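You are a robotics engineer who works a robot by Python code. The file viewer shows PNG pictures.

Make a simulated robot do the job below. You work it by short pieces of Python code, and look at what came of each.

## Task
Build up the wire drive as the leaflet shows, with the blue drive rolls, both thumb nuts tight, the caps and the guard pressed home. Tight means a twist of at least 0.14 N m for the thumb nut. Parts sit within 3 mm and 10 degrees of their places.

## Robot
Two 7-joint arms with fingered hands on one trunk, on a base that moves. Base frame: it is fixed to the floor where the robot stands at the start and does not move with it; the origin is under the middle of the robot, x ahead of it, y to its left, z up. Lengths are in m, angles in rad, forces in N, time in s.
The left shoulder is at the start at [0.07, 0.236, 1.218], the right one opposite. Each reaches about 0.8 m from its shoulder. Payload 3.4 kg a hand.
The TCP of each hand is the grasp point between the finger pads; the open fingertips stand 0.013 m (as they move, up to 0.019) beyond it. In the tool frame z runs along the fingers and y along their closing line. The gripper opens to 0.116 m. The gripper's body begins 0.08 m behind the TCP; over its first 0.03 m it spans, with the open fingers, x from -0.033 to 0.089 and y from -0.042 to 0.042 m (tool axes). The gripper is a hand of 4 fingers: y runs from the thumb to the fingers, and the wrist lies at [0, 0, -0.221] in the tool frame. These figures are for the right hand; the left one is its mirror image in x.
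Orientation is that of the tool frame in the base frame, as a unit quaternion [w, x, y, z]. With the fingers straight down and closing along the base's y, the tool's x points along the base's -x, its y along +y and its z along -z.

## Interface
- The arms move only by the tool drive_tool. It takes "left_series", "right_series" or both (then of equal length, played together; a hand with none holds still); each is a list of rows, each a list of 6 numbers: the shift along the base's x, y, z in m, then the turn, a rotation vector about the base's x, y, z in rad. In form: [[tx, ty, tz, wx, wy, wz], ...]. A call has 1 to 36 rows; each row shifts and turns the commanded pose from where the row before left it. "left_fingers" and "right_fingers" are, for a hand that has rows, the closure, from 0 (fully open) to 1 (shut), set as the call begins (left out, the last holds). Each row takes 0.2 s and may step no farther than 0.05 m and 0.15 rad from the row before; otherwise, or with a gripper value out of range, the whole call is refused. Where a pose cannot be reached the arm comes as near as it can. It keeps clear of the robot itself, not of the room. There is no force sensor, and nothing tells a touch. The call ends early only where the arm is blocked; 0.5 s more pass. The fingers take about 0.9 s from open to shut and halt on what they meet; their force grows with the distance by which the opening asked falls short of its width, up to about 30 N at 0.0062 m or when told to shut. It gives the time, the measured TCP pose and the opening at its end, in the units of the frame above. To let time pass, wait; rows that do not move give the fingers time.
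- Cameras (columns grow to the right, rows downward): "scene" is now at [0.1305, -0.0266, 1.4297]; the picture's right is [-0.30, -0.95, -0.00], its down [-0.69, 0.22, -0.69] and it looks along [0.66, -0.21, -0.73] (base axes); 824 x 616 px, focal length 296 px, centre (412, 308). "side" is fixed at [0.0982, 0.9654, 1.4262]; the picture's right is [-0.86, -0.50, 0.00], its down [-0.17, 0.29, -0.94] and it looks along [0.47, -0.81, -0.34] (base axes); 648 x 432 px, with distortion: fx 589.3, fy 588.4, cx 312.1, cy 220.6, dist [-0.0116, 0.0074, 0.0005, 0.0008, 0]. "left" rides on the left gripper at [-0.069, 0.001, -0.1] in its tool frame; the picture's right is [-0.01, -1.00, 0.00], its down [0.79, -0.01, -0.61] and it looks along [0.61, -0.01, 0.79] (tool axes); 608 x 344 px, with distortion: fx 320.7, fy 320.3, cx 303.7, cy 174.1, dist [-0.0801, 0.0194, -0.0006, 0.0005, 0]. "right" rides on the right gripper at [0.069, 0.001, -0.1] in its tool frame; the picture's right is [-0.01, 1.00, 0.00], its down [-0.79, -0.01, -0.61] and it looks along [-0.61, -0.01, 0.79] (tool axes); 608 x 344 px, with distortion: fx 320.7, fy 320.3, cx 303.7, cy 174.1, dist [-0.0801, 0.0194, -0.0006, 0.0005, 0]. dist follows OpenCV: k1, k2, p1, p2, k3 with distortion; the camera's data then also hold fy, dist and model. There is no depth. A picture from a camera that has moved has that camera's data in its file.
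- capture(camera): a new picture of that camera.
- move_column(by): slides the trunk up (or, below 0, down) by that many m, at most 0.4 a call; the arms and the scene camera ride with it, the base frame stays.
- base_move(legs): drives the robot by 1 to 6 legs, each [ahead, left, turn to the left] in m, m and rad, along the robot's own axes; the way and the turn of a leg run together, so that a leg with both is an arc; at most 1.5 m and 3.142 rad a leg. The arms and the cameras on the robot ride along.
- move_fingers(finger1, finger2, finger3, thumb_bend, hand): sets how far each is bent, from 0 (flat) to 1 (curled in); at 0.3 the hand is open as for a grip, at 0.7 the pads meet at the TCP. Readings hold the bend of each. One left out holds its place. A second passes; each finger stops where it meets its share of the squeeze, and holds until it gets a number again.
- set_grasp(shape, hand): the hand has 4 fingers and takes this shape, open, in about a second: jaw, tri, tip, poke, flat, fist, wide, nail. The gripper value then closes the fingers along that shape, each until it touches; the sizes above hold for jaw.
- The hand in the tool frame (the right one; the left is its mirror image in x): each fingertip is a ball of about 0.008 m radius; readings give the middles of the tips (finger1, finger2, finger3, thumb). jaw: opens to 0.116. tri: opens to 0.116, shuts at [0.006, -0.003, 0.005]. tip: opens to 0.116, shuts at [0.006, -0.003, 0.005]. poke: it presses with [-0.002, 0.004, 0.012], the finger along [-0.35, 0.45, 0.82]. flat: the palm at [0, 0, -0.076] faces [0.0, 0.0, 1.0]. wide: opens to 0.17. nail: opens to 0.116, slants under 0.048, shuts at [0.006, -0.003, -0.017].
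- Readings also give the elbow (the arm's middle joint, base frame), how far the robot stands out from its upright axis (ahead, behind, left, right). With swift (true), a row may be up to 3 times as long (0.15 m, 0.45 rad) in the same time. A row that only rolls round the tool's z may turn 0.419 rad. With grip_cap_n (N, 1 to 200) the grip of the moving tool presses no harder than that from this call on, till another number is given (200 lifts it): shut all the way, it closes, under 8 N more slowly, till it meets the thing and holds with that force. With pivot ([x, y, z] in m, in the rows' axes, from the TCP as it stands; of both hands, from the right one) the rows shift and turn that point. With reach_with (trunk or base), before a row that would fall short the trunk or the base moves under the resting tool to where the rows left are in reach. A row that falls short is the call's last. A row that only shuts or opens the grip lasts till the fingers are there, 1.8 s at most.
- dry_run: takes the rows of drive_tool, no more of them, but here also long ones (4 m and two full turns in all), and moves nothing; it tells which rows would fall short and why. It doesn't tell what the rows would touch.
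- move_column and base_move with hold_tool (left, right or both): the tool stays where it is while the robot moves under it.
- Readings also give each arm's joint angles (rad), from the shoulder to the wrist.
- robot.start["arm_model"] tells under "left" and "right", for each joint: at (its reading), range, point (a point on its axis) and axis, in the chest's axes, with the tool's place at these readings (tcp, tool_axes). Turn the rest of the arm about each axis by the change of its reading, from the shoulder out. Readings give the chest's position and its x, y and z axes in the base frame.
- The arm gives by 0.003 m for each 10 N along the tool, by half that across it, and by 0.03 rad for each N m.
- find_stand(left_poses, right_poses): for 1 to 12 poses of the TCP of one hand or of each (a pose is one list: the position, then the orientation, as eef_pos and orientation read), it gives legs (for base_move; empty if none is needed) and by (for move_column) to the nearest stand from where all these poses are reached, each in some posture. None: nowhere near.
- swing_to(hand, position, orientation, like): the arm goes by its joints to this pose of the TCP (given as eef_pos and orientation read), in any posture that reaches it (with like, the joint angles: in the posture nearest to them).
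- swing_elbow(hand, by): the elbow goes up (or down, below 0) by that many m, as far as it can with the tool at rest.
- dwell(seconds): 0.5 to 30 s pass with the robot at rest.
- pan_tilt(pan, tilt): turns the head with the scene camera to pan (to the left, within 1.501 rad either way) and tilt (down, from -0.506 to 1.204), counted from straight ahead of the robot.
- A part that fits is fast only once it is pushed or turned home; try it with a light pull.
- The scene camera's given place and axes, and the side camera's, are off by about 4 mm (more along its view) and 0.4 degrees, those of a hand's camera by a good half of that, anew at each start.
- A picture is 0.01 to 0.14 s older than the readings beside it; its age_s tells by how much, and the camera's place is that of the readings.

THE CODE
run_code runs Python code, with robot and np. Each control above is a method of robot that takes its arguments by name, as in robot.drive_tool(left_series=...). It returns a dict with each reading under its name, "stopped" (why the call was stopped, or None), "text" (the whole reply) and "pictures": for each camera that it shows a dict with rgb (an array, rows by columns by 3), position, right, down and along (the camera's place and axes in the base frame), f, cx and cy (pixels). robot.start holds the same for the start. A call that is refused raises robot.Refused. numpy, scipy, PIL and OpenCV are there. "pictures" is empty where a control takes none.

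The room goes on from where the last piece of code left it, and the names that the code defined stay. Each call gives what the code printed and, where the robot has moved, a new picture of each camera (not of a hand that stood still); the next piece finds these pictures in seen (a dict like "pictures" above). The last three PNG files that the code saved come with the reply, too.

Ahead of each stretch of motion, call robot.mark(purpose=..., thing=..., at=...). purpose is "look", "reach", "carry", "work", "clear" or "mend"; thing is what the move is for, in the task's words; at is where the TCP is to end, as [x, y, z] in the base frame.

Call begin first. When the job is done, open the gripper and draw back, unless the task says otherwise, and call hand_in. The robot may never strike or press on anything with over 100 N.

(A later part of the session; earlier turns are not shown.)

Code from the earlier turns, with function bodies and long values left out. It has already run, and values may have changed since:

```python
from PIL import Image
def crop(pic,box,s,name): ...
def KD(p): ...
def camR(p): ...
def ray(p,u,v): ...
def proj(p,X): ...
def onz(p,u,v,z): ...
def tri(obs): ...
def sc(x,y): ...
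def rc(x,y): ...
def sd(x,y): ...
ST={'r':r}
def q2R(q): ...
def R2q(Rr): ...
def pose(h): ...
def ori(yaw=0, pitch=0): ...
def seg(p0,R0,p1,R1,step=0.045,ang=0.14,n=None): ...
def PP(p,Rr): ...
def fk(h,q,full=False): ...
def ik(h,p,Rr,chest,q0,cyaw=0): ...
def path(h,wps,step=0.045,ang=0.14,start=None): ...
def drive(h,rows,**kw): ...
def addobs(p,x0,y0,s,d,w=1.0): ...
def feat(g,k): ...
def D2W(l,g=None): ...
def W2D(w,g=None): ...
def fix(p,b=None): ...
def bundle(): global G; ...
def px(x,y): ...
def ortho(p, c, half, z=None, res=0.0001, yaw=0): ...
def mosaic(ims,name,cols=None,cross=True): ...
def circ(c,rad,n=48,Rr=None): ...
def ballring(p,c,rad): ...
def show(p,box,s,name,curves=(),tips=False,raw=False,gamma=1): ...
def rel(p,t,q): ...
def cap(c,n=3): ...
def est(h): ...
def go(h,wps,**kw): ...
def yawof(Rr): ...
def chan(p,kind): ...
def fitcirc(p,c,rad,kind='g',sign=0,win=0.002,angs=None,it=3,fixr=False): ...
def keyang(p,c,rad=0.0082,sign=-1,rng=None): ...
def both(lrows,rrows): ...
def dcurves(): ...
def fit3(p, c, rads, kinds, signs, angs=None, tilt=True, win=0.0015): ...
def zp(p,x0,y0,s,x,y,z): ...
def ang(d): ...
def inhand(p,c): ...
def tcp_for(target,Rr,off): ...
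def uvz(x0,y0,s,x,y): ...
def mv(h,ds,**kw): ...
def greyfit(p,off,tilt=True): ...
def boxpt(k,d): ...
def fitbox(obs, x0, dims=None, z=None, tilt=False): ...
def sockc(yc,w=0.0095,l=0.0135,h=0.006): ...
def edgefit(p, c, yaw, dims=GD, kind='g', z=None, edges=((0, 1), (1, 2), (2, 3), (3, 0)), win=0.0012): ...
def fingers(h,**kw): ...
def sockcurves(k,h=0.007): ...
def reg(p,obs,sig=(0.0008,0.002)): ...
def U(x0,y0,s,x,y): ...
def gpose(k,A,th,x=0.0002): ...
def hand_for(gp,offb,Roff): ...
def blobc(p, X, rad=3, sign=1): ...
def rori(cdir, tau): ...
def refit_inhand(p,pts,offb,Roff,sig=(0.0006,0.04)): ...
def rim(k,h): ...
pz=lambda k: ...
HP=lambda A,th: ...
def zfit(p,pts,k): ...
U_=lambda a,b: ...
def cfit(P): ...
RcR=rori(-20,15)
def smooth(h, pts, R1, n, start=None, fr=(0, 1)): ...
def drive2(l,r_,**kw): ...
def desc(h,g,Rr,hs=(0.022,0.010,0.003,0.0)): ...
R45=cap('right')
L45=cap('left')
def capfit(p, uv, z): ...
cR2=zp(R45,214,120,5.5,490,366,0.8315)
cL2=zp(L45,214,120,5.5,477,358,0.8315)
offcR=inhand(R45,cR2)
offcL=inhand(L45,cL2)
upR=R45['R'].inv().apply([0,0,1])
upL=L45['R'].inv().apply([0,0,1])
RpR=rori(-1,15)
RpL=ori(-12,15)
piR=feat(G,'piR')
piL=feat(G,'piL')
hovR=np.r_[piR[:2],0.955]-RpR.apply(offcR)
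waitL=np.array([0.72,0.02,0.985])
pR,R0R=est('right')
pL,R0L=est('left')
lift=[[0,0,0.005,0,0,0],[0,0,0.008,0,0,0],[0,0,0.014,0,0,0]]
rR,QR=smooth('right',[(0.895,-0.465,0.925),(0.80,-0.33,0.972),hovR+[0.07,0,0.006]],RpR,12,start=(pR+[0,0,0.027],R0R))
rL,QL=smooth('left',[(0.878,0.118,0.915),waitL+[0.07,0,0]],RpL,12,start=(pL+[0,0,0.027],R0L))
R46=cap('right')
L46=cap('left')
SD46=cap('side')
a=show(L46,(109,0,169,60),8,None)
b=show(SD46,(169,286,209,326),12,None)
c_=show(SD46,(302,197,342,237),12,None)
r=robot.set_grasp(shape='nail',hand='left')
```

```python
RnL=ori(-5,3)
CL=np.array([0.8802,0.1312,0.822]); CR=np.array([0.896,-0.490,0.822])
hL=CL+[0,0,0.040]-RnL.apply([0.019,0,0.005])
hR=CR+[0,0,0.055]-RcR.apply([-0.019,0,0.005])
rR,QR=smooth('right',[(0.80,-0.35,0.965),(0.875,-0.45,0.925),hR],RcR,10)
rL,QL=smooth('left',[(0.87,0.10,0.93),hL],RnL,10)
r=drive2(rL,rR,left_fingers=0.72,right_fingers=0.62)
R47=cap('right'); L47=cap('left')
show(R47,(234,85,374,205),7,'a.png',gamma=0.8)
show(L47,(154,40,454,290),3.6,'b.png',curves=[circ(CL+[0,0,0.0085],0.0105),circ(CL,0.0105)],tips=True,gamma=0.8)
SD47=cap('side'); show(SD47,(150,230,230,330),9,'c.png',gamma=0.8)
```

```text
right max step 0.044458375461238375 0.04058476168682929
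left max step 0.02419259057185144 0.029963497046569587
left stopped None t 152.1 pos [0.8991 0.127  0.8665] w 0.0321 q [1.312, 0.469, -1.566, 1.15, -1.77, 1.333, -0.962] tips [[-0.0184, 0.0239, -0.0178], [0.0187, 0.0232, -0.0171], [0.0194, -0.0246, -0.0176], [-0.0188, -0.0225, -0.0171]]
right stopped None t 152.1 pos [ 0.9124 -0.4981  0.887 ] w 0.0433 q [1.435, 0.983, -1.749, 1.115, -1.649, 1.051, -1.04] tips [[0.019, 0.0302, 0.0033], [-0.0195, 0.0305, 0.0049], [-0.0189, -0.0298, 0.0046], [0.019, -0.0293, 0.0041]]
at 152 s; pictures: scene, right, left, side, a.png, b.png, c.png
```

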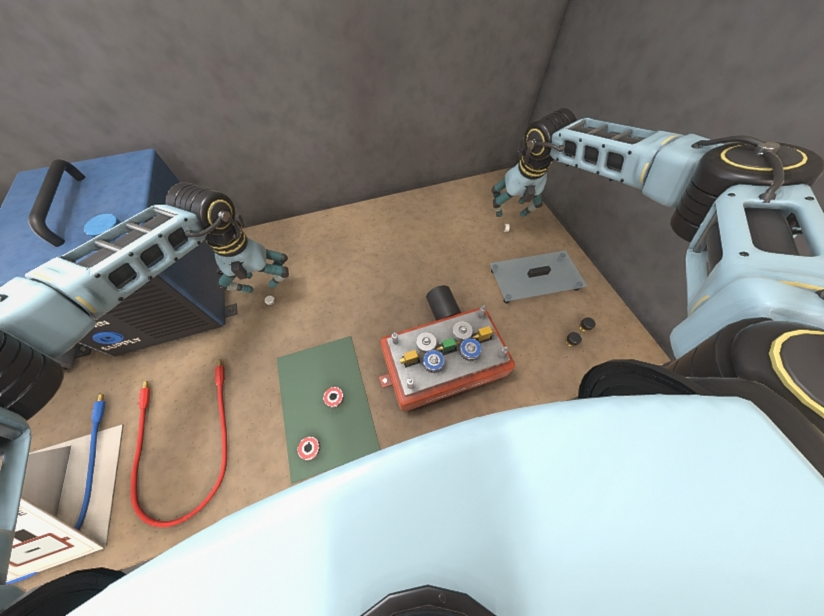

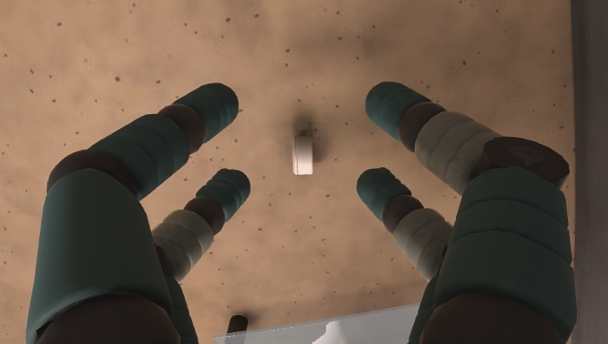

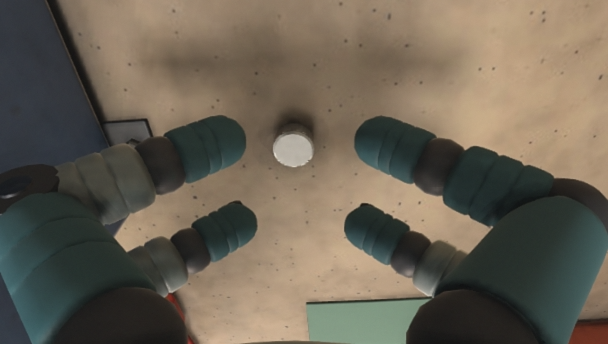

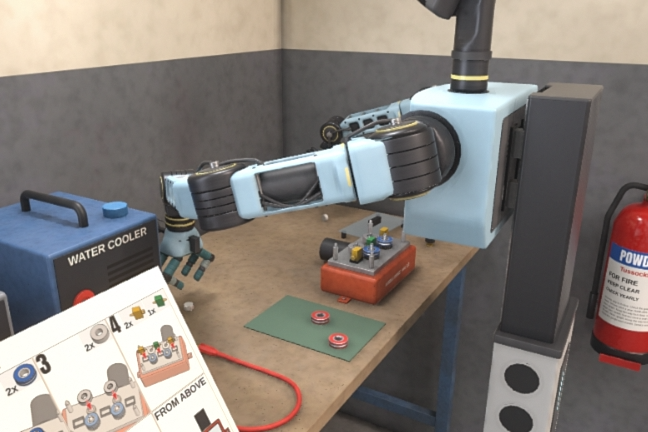

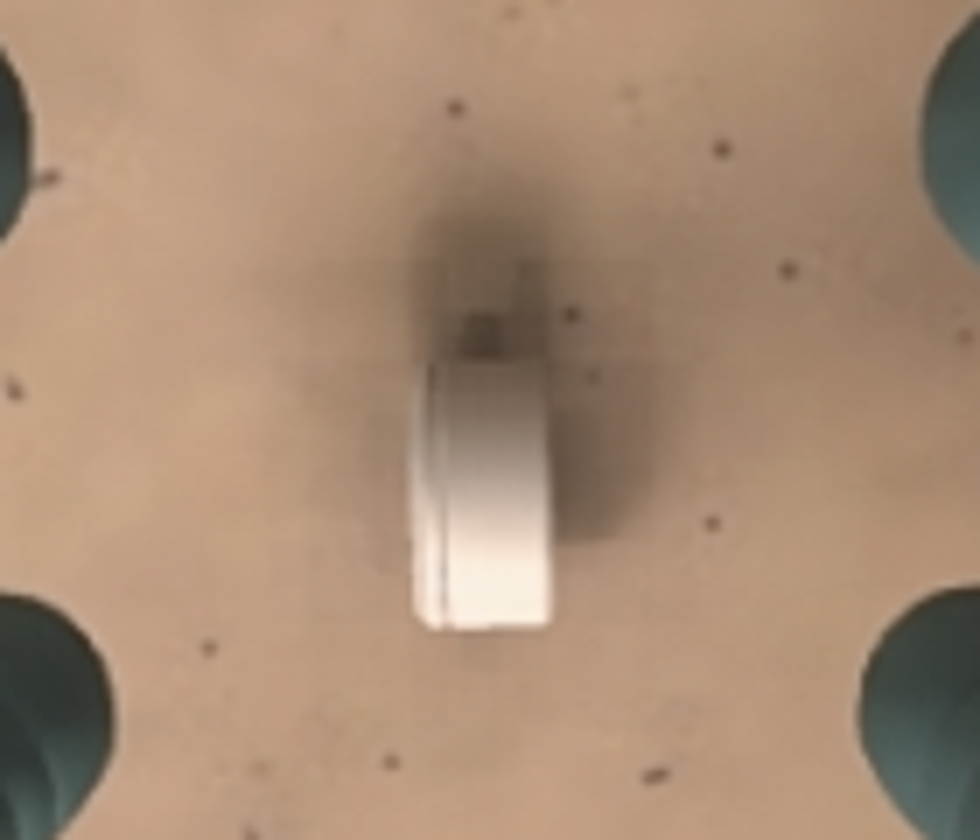

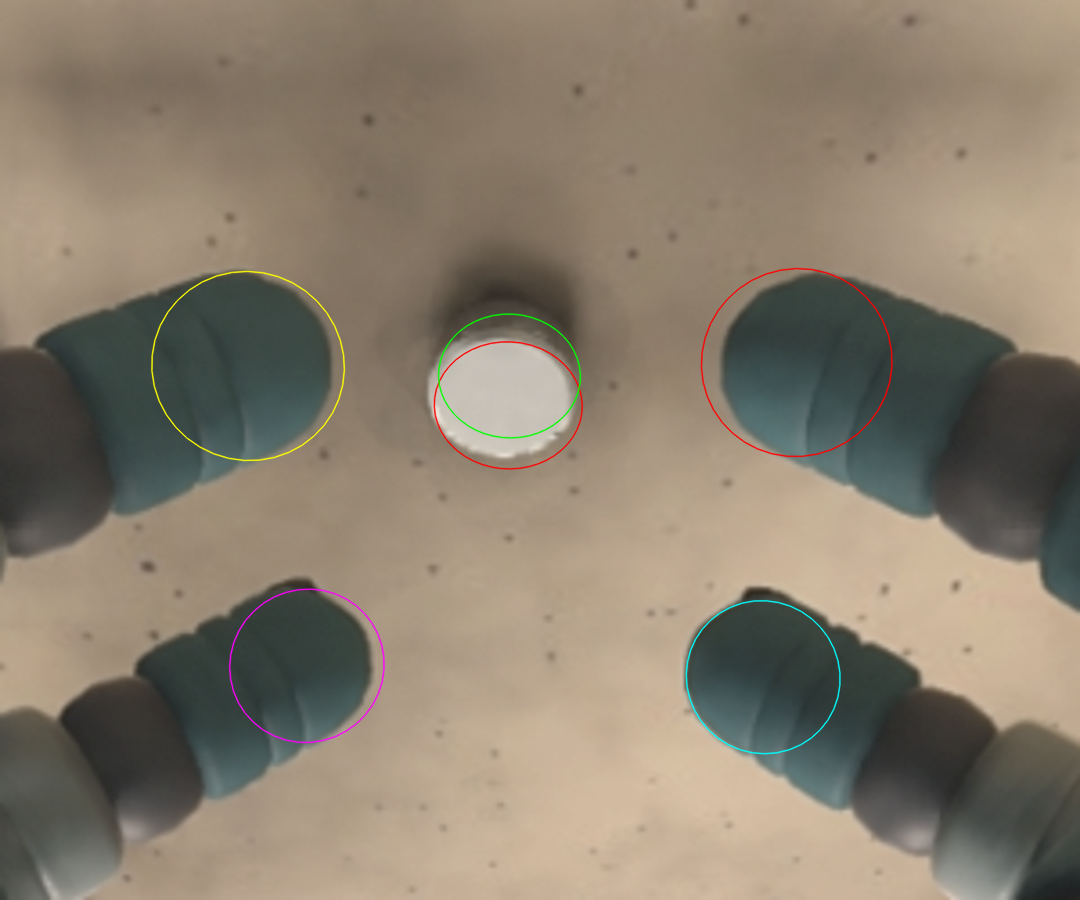

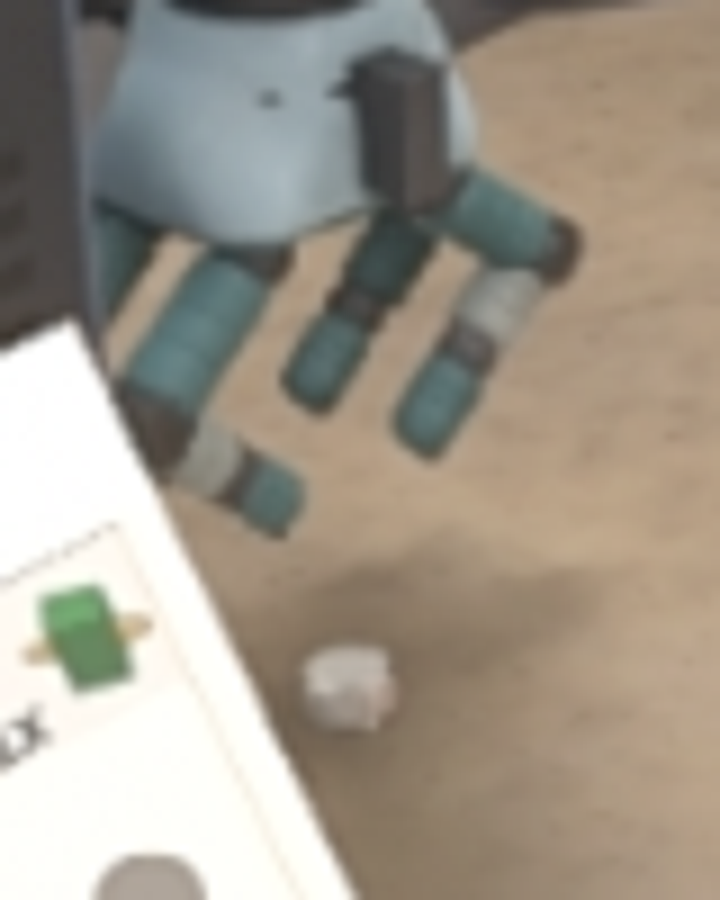

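```python
cL=zp(L47,154,40,3.6,502,394,0.8310); print(cL)
NAILL=np.array([0.019,-0.0005,-0.0173])
gL_=np.r_[cL[:2],0.8298]-RnL.apply(NAILL)
print(gL_)
robot.mark(purpose='mend',thing='white cap (left)',at=list(map(float,gL_)))
r=drive('left',desc('left',gL_,RnL,hs=(0.034,0.016,0.006,0.002,0.0)))
L48=cap('left')
show(L48,(204,140,404,290),5,'b.png',curves=[circ(cL,0.0105),circ(np.r_[cL[:2],0.822],0.0105)],tips=True,gamma=0.7)
print([ (L48['tcp']+L48['R'].apply(t)) for t in L48['tips']],L48['tips'])
```

```text
[0.8828 0.1318 0.831 ]
[0.9026 0.1306 0.8135]
left stopped None t 153.4 pos [0.9019 0.132  0.8157] rot [ 0.11 -2.87 -5.16] w 0.0321 q [1.229, 0.407, -1.587, 1.004, -1.791, 1.232, -1.026]
[array([0.9215, 0.1543, 0.8344]), array([0.8845, 0.157 , 0.8319]), array([0.8795, 0.1094, 0.8322]), array([0.9177, 0.1081, 0.8336])] [[-0.0184  0.0239 -0.0178]
 [ 0.0187  0.0232 -0.0171]
 [ 0.0194 -0.0246 -0.0176]
 [-0.0188 -0.0225 -0.0171]]
at 153 s; pictures: scene, left, side, b.png
```

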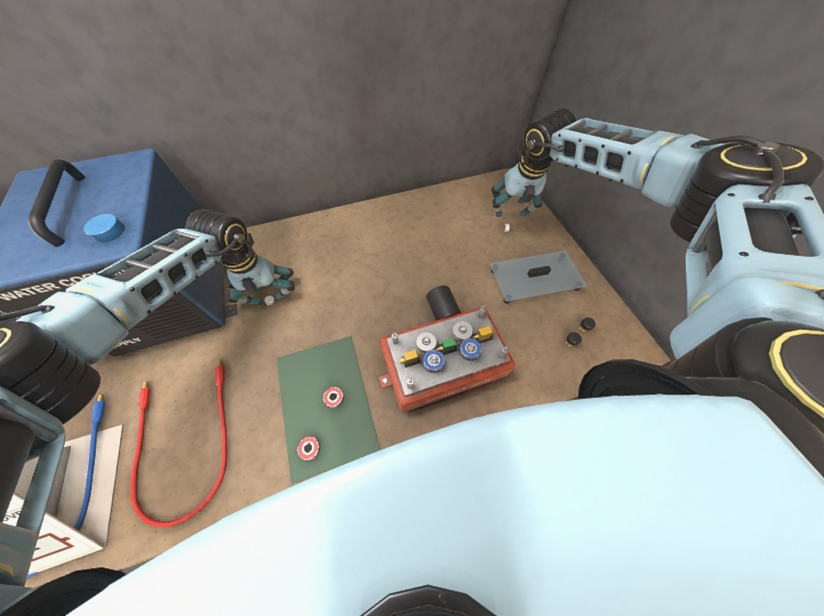

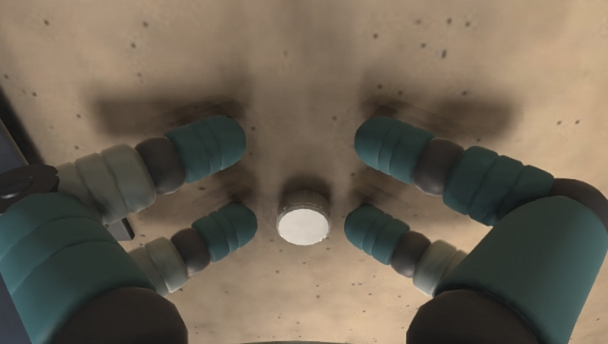

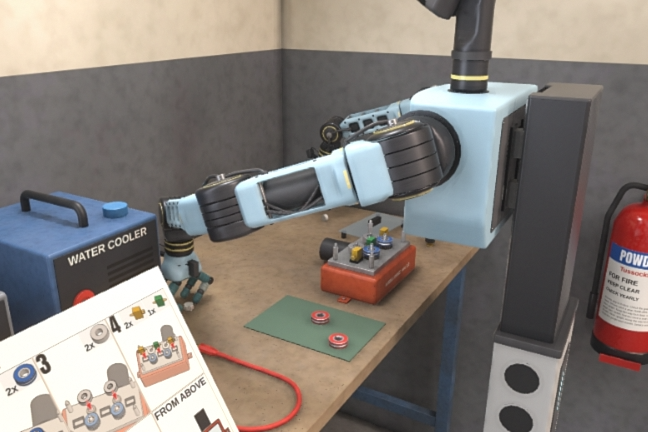

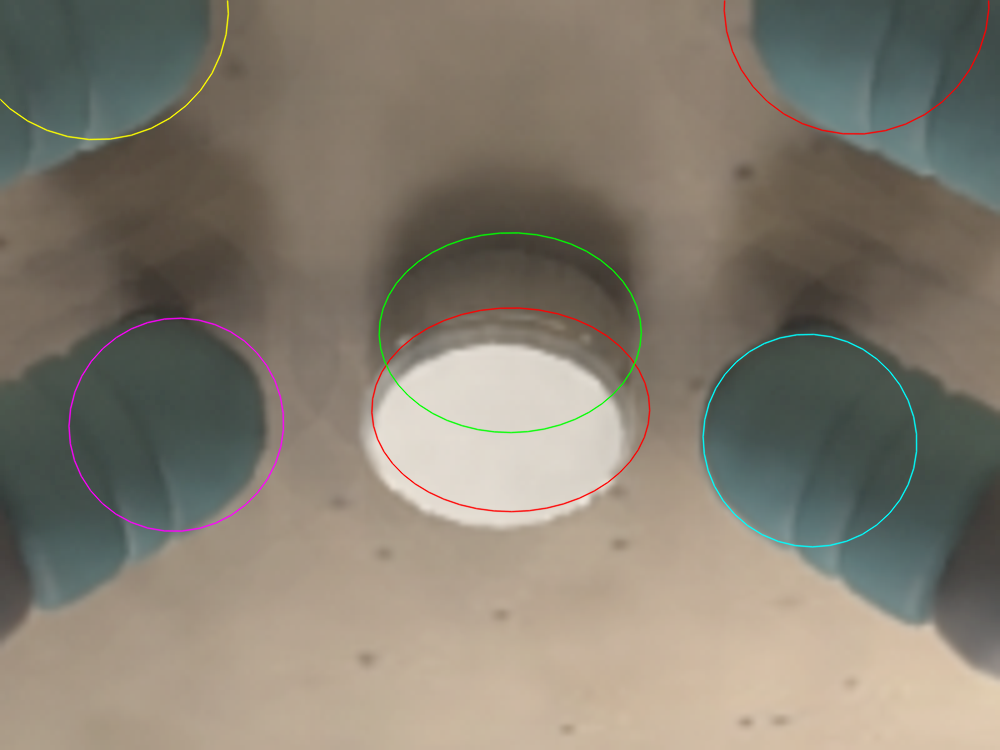

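```python
r=mv('left',[[0,0,0]],left_fingers=0.9,grip_cap_n=5)
print(r['left_fingertips'])
L49=cap('left')
show(L49,(204,140,404,290),5,'b.png',tips=True,gamma=0.7)
```

```text
left stopped None t 154.8 pos [0.9017 0.1321 0.8161] rot [ 0.11 -2.87 -5.16] w 0.0129 q [1.23, 0.407, -1.587, 1.005, -1.791, 1.232, -1.026]
[[-0.0188, 0.0116, -0.0201], [0.0192, 0.0181, -0.0163], [0.0194, -0.0137, -0.017], [-0.0184, -0.0133, -0.0186]]
at 155 s; pictures: scene, left, side, b.png
```

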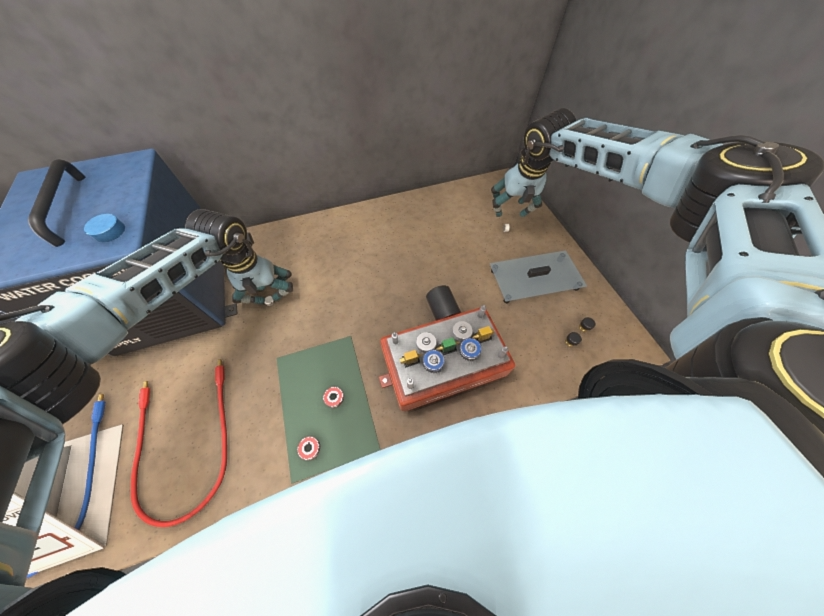

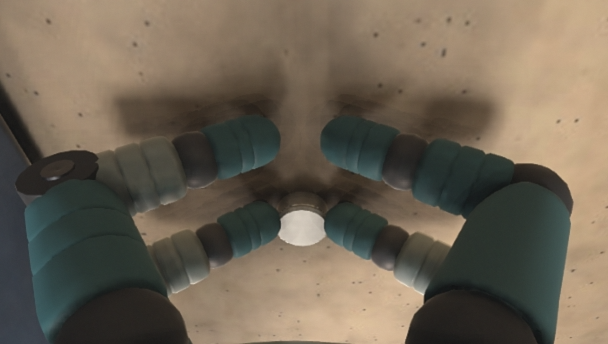

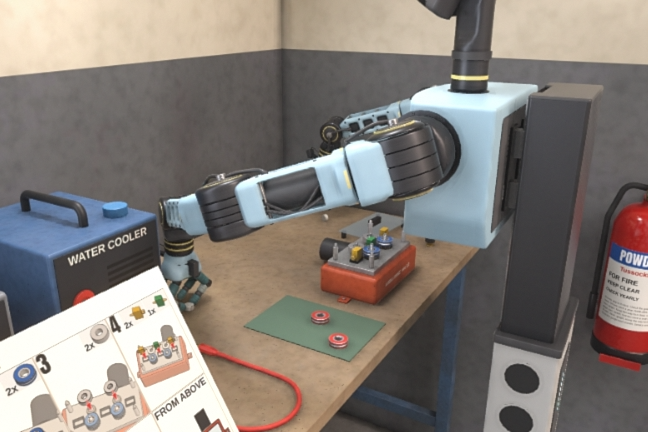

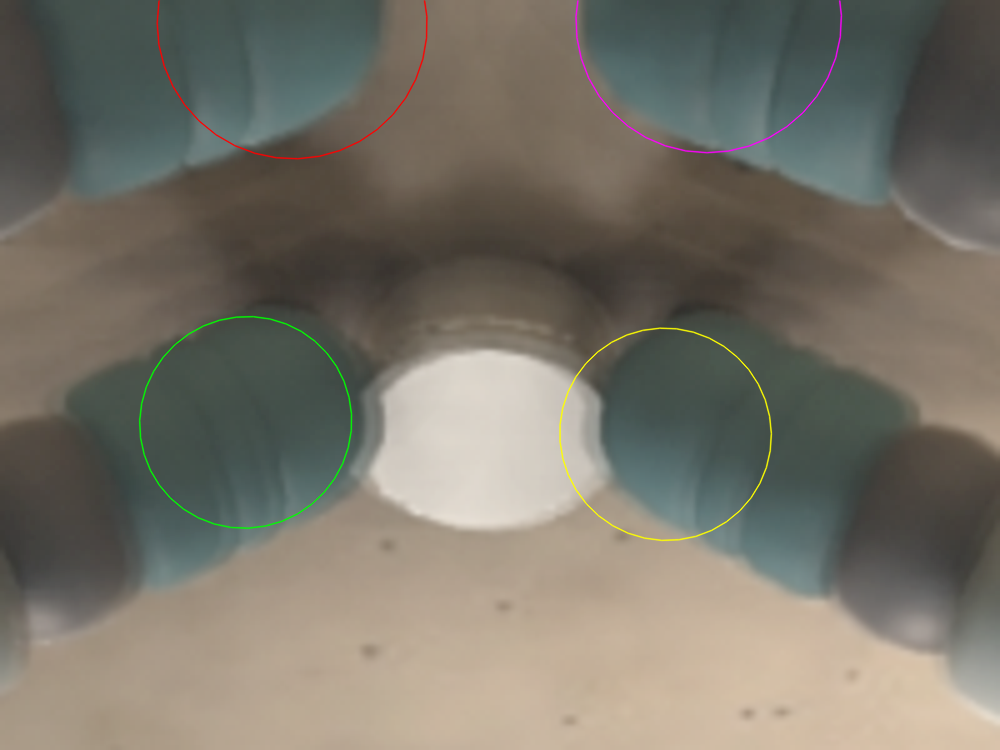

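```python
r=robot.capture(camera='left'); print(r['text'][:700])
L50=cap('left')
show(L50,(204,140,404,290),5,'b.png',gamma=0.7)
SD50=cap('side'); show(SD50,(160,265,220,325),14,'c.png',gamma=0.7)
```

```text
taken
at 155 s; pictures: b.png, c.png
```

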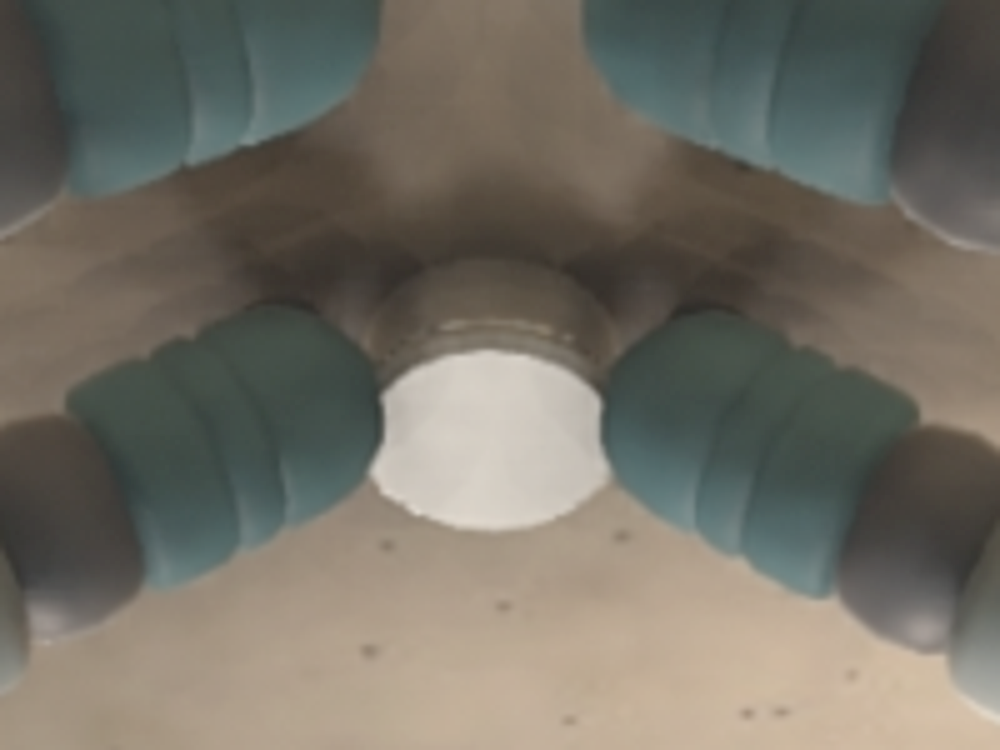

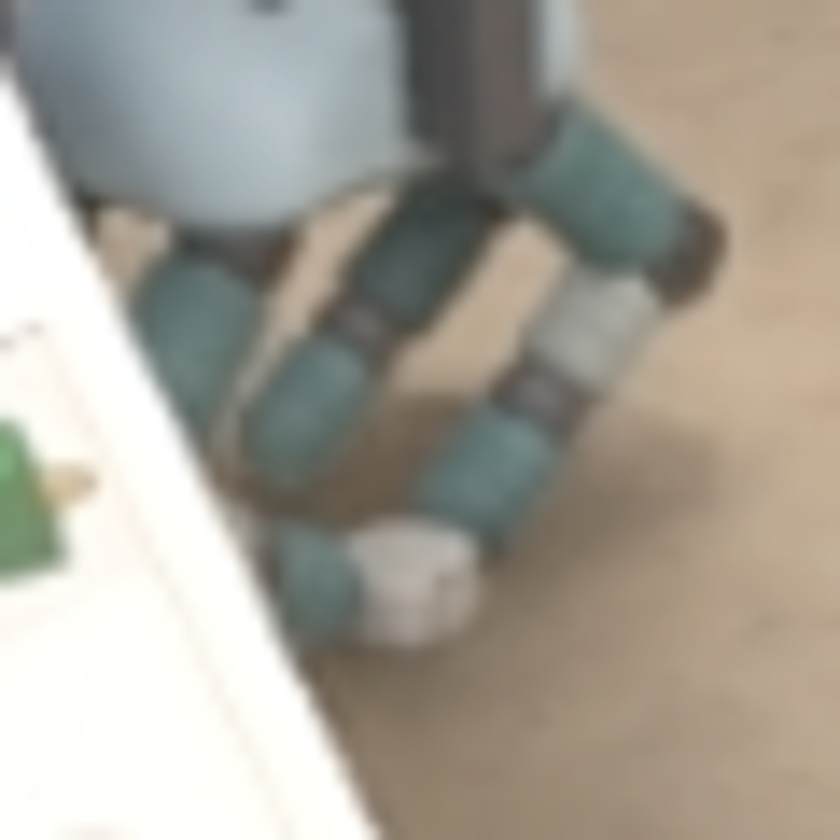

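```python
robot.mark(purpose='carry',thing='white cap (left)',at=[0.647,-0.154,0.906])
r=mv('left',[[0,0,0.004],[0,0,0.006],[0,0,0.006]])
print(r['left_fingertips'])
L51=cap('left')
show(L51,(204,140,404,290),5,'b.png',gamma=0.7)
```

```text
left stopped None t 156.6 pos [0.9017 0.1312 0.8312] rot [ 0.   -2.87 -5.16] w 0.011 q [1.255, 0.431, -1.58, 1.052, -1.785, 1.262, -1.007]
[[-0.0193, 0.0142, -0.0171], [0.0177, 0.0132, -0.0188], [0.0186, -0.0126, -0.0181], [-0.0188, -0.014, -0.017]]
at 157 s; pictures: scene, left, side, b.png
```

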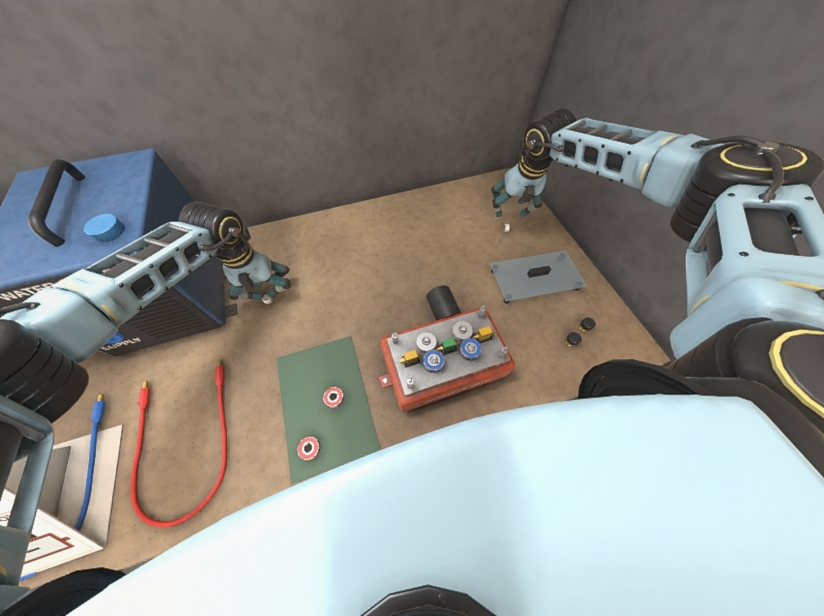

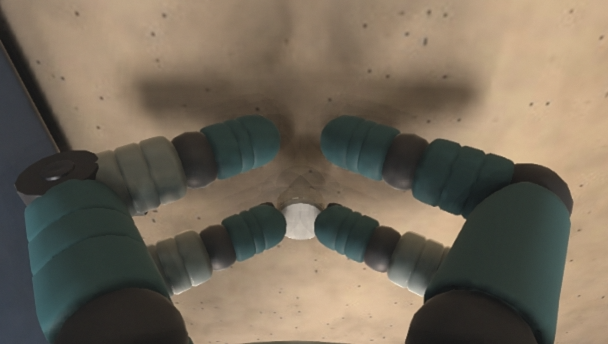

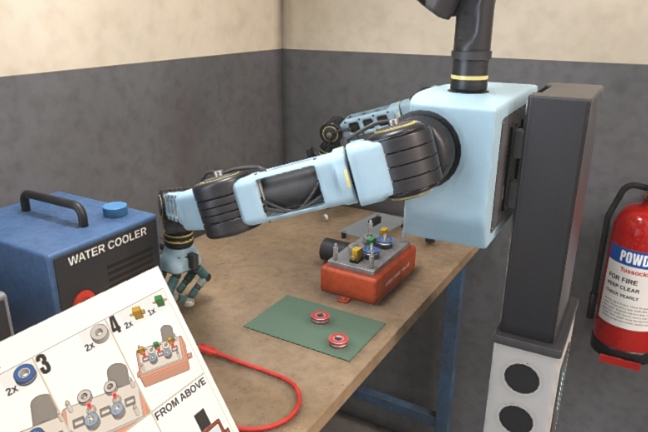

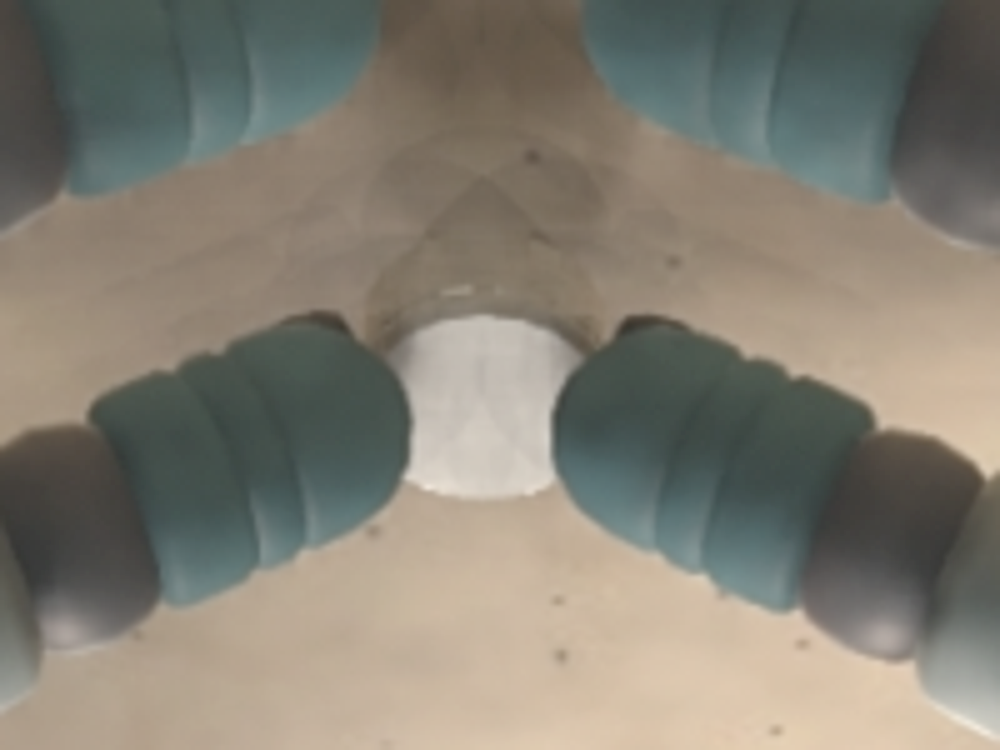

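```python
r=mv('left',[[0,0,0]],left_fingers=1.0,grip_cap_n=5)
print(r['left_fingertips'])
L52=cap('left')
show(L52,(204,140,404,290),5,'b.png',gamma=0.7)
SD50=cap('side'); show(SD50,(160,265,220,325),14,'c.png',gamma=0.7)
```

```text
left stopped None t 157.8 pos [0.902  0.1298 0.8307] rot [ 0.   -2.87 -5.16] w 0.001 q [1.255, 0.429, -1.58, 1.051, -1.785, 1.264, -1.007]
[[-0.0193, 0.0059, -0.0181], [0.0188, 0.0132, -0.0168], [0.0185, -0.0121, -0.0173], [-0.0185, -0.0063, -0.0176]]
at 158 s; pictures: scene, left, side, b.png, c.png
```

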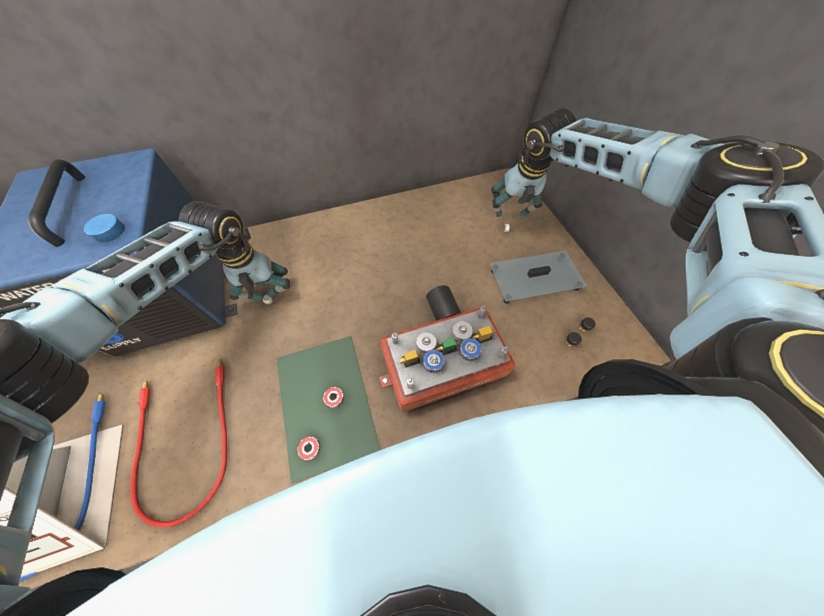

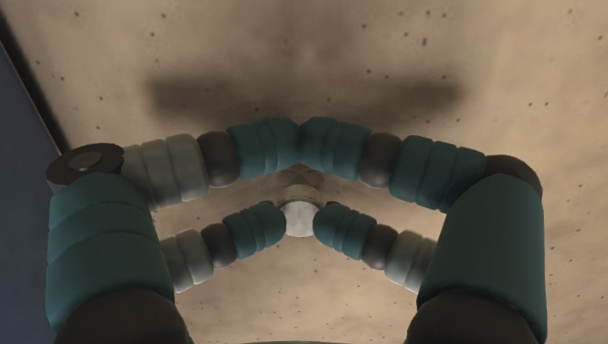

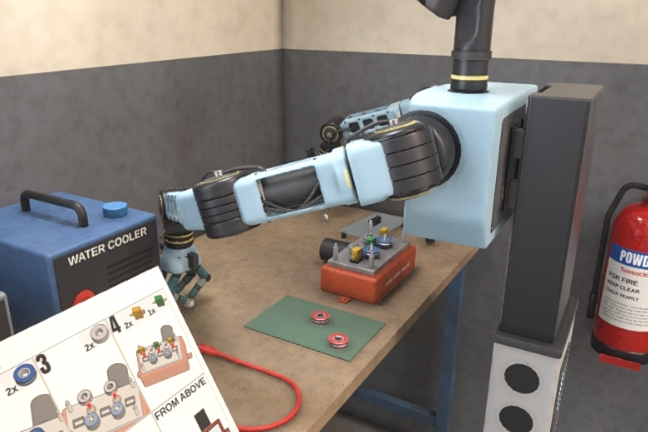

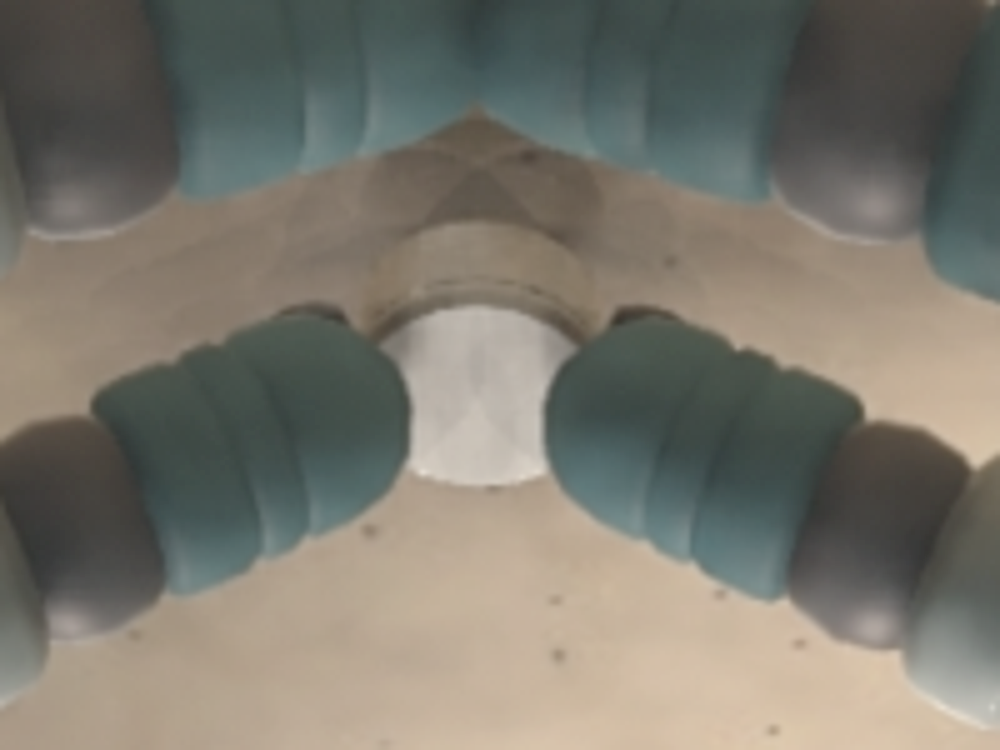

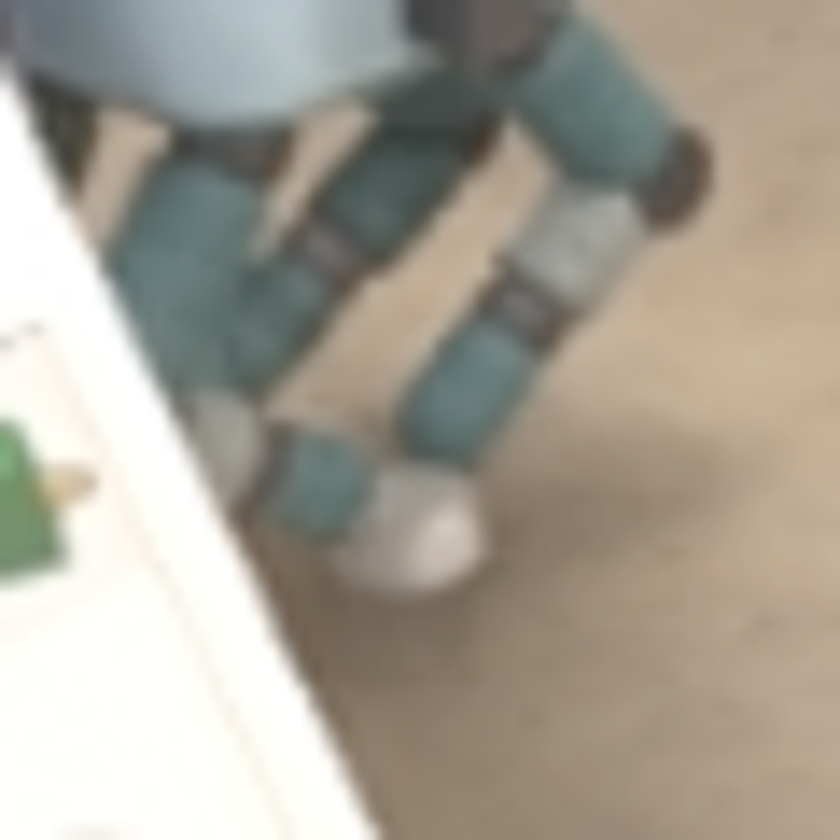

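```python
cc=zp(R47,234,85,7,481,494,0.8325)
a=zp(R47,234,85,7,547,362,0.8325); b=zp(R47,234,85,7,551,626,0.8325)
d=a-b; d/=np.linalg.norm(d); print(cc,np.degrees(np.arctan2(d[1],d[0])))
eo=np.array([d[1],-d[0],0]); print('open side dir',eo, R47['R'].apply([0,1,0]))
th=np.linalg.norm(zp(R47,234,85,7,411,494,0.8325)-zp(R47,234,85,7,551,494,0.8325)); print('thick',th)
cdir=np.degrees(np.arctan2(d[1],d[0]))
NAILR=np.array([-0.019,0,-0.0173])
for lean in (3,6,9,12):
    Rn=rori(cdir,lean); g=np.r_[(cc+eo*0.016)[:2],0.830]-Rn.apply(NAILR)
    rows=path('right',[(g,Rn)],start=est('right'))
    print(lean,g,robot.dry_run(right_series=rows)['text'][:300])
```

```text
[ 0.8959 -0.4908  0.8325] -18.543535807474562
open side dir [-0.318  -0.9481  0.    ] [-0.3353 -0.9421  0.0057]
thick 0.010995126116169556
3 [ 0.9096 -0.5123  0.8137] right hand would fall short: row 2 (row 2: the arm is stretched; short by 0.008 m and 0.017 rad; the last pose is in reach with the trunk moved by -0.05 m; with reach_with the robot looks for a place from which the rows are in reach)
right fingertips at the last pose, as now bent (base frame): [[0.9
6 [ 0.9104 -0.5125  0.8148] every row is in reach
right fingertips at the last pose, as now bent (base frame): [[0.919, -0.548, 0.811], [0.883, -0.535, 0.806], [0.902, -0.479, 0.806], [0.938, -0.491, 0.81]]
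9 [ 0.9111 -0.5128  0.8159] every row is in reach
right fingertips at the last pose, as now bent (base frame): [[0.92, -0.548, 0.814], [0.884, -0.536, 0.807], [0.903, -0.479, 0.807], [0.939, -0.491, 0.812]]
12 [ 0.9118 -0.513   0.817 ] every row is in reach
right fingertips at the last pose, as now bent (base frame): [[0.92, -0.548, 0.816], [0.885, -0.536, 0.807], [0.904, -0.479, 0.807], [0.94, -0.491, 0.815]]
at 158 s; pictures: scene, side
```

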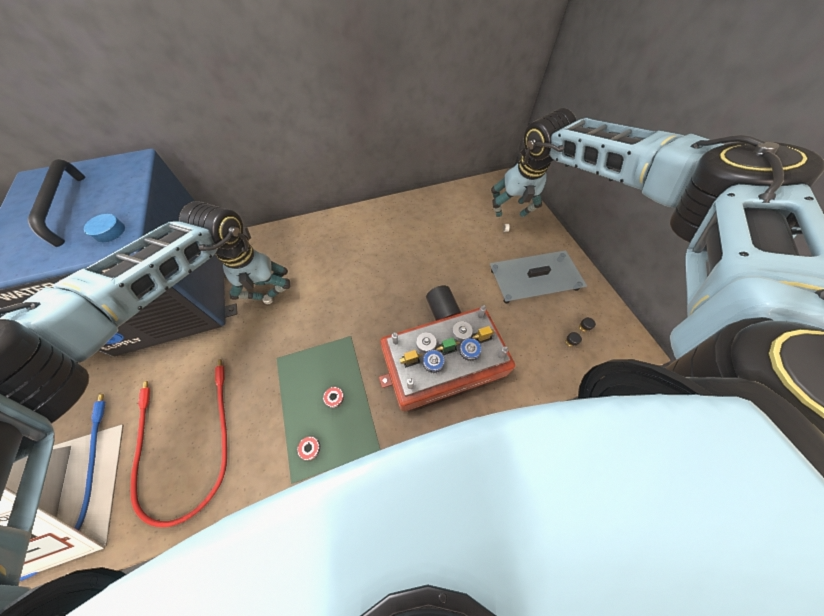

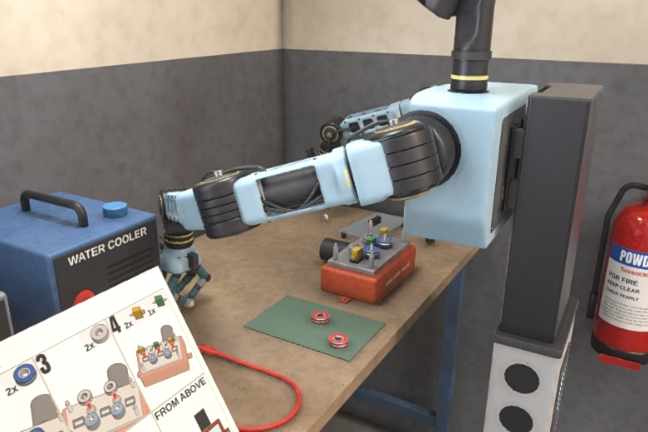

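```python
Rn=rori(cdir,7)
Pv=np.r_[(cc+eo*0.0055)[:2],0.822]
def ballat(u,w): return Pv+eo*u/1000+[0,0,w/1000]-Rn.apply([-0.019,-0.030,-0.0173])
g=ballat(-22,16.5); print(g)
robot.mark(purpose='mend',thing='white cap (right)',at=list(map(float,ballat(-5,22.5))))
ST['r']=robot.set_grasp(shape='nail',hand='right')
p0,R0=R47['tcp'],R47['R']
rows=path('right',[(g+[0,0,0.05],Rn,0.012),(g+[0,0,0.012],Rn,0.014),(g,Rn,0.006)],start=(p0,R0),ang=0.075); print(len(rows))
r=drive('right',rows,right_fingers=0.62,grip_cap_n=12)
R53=cap('right')
print([ (R53['tcp']+R53['R'].apply(t)) for t in R53['tips']],R53['tips'])
def wheel(c,ax,r=0.0105):
    t=np.linspace(0,2*np.pi,50); e1=np.cross(ax,[0,0,1]); return c+r*(np.outer(np.cos(t),e1)+np.outer(np.sin(t),[0,0,1]))
show(R53,(184,130,424,290),4.5,'a.png',curves=[wheel(cc-eo*0.0055,eo,0.0093),wheel(cc+eo*0.0055,eo)],tips=True,gamma=0.7)
L53=cap('left'); show(L53,(204,140,404,290),5,'b.png',gamma=0.7)
```

```text
[ 0.9114 -0.5102  0.8236]
8
right stopped None t 161.0 pos [ 0.9114 -0.5101  0.8215] rot [ -9.97   1.96 161.04] w 0.0443 q [1.269, 0.726, -1.689, 0.606, -1.464, 1.079, -1.361]
[array([ 0.9196, -0.54  ,  0.8384]), array([ 0.8841, -0.5284,  0.8345]), array([ 0.9016, -0.4773,  0.8329]), array([ 0.9371, -0.4895,  0.8385])] [[ 0.0185  0.0265 -0.0148]
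 [-0.0191  0.0269 -0.0156]
 [-0.0191 -0.0271 -0.0141]
 [ 0.0189 -0.0269 -0.015 ]]
at 161 s; pictures: scene, right, side, a.png, b.png
```

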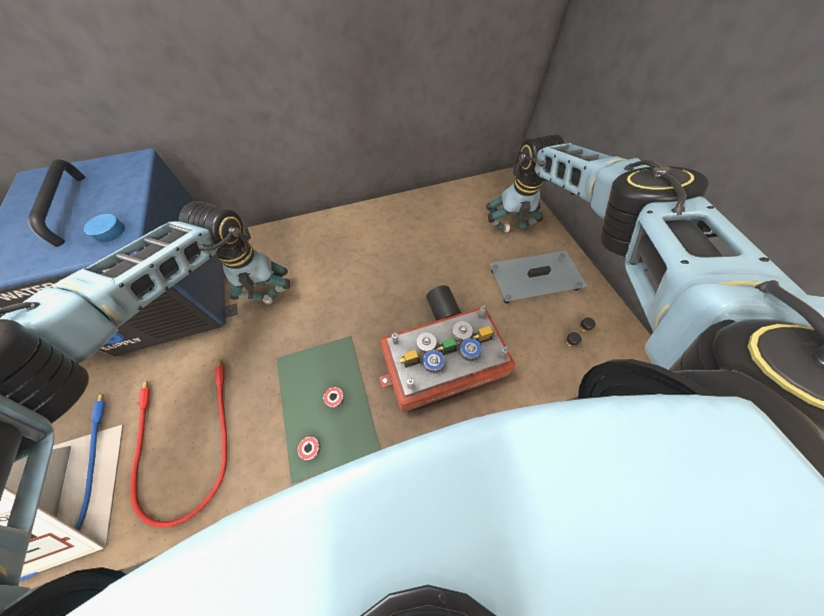

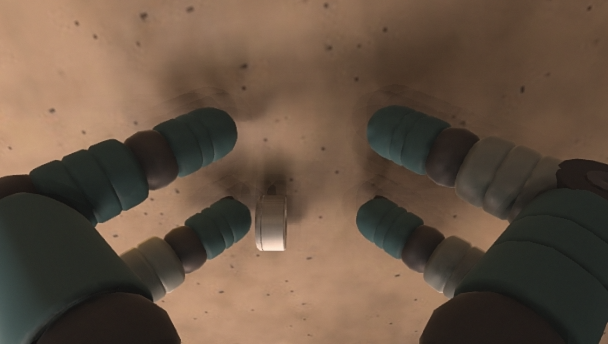

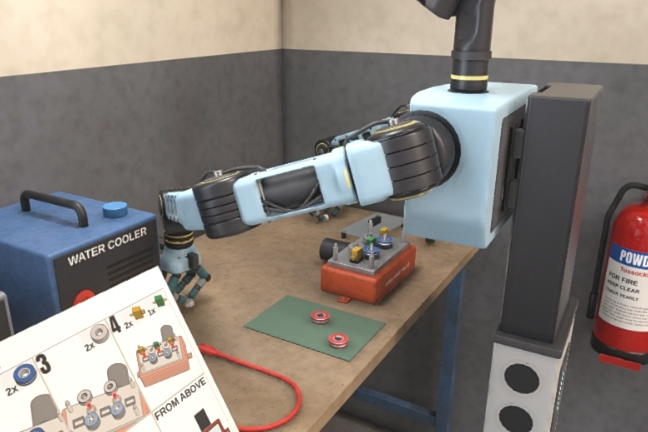

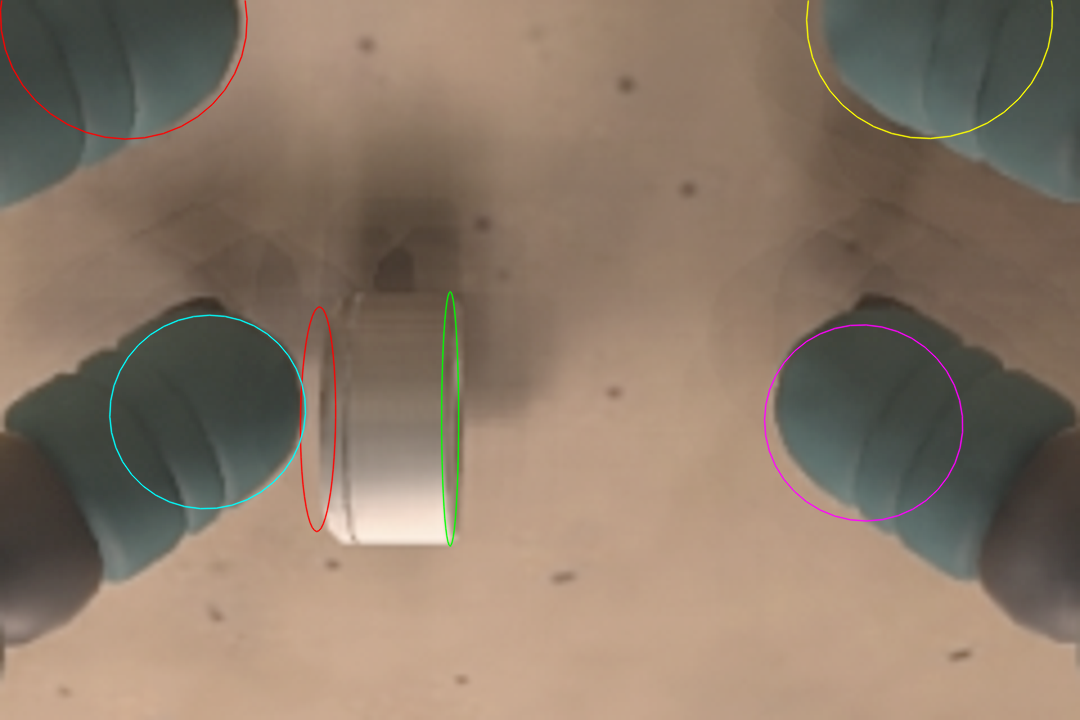

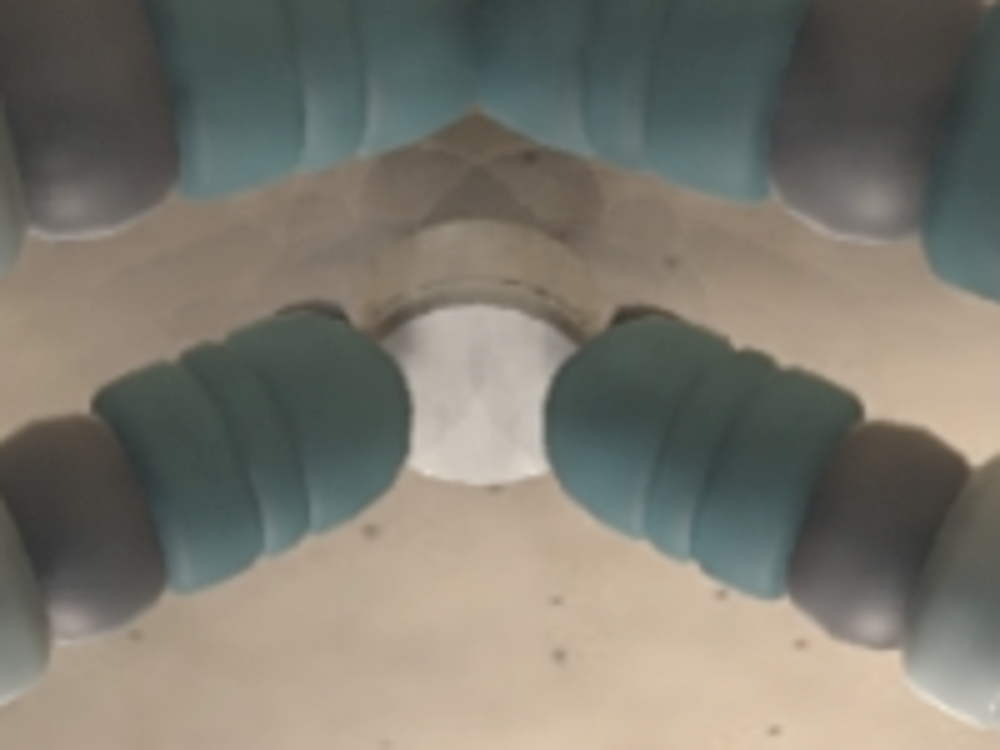

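```python
st=[(0,5.5),(1.8,0.4),(3.2,2.0),(3.2,1.7),(3.4,1.2),(3.4,0.7)]
rows=[list(eo*u/1000+[0,0,w/1000])+[0,0,0] for u,w in st]
r=mv('right',rows)
R54=cap('right')
show(R54,(184,100,424,290),4.5,'a.png',tips=True,gamma=0.7)
print([ (R54['tcp']+R54['R'].apply(t)) for t in R54['tips']])
```

```text
right stopped None t 163.5 pos [ 0.907  -0.5252  0.8351] rot [ -9.97   1.96 161.04] w 0.044 q [1.29, 0.775, -1.684, 0.642, -1.466, 1.098, -1.375]
[array([ 0.9151, -0.5553,  0.8512]), array([ 0.8795, -0.5437,  0.8473]), array([ 0.897 , -0.4926,  0.8457]), array([ 0.9326, -0.5049,  0.8513])]
at 164 s; pictures: scene, right, side, a.png
```

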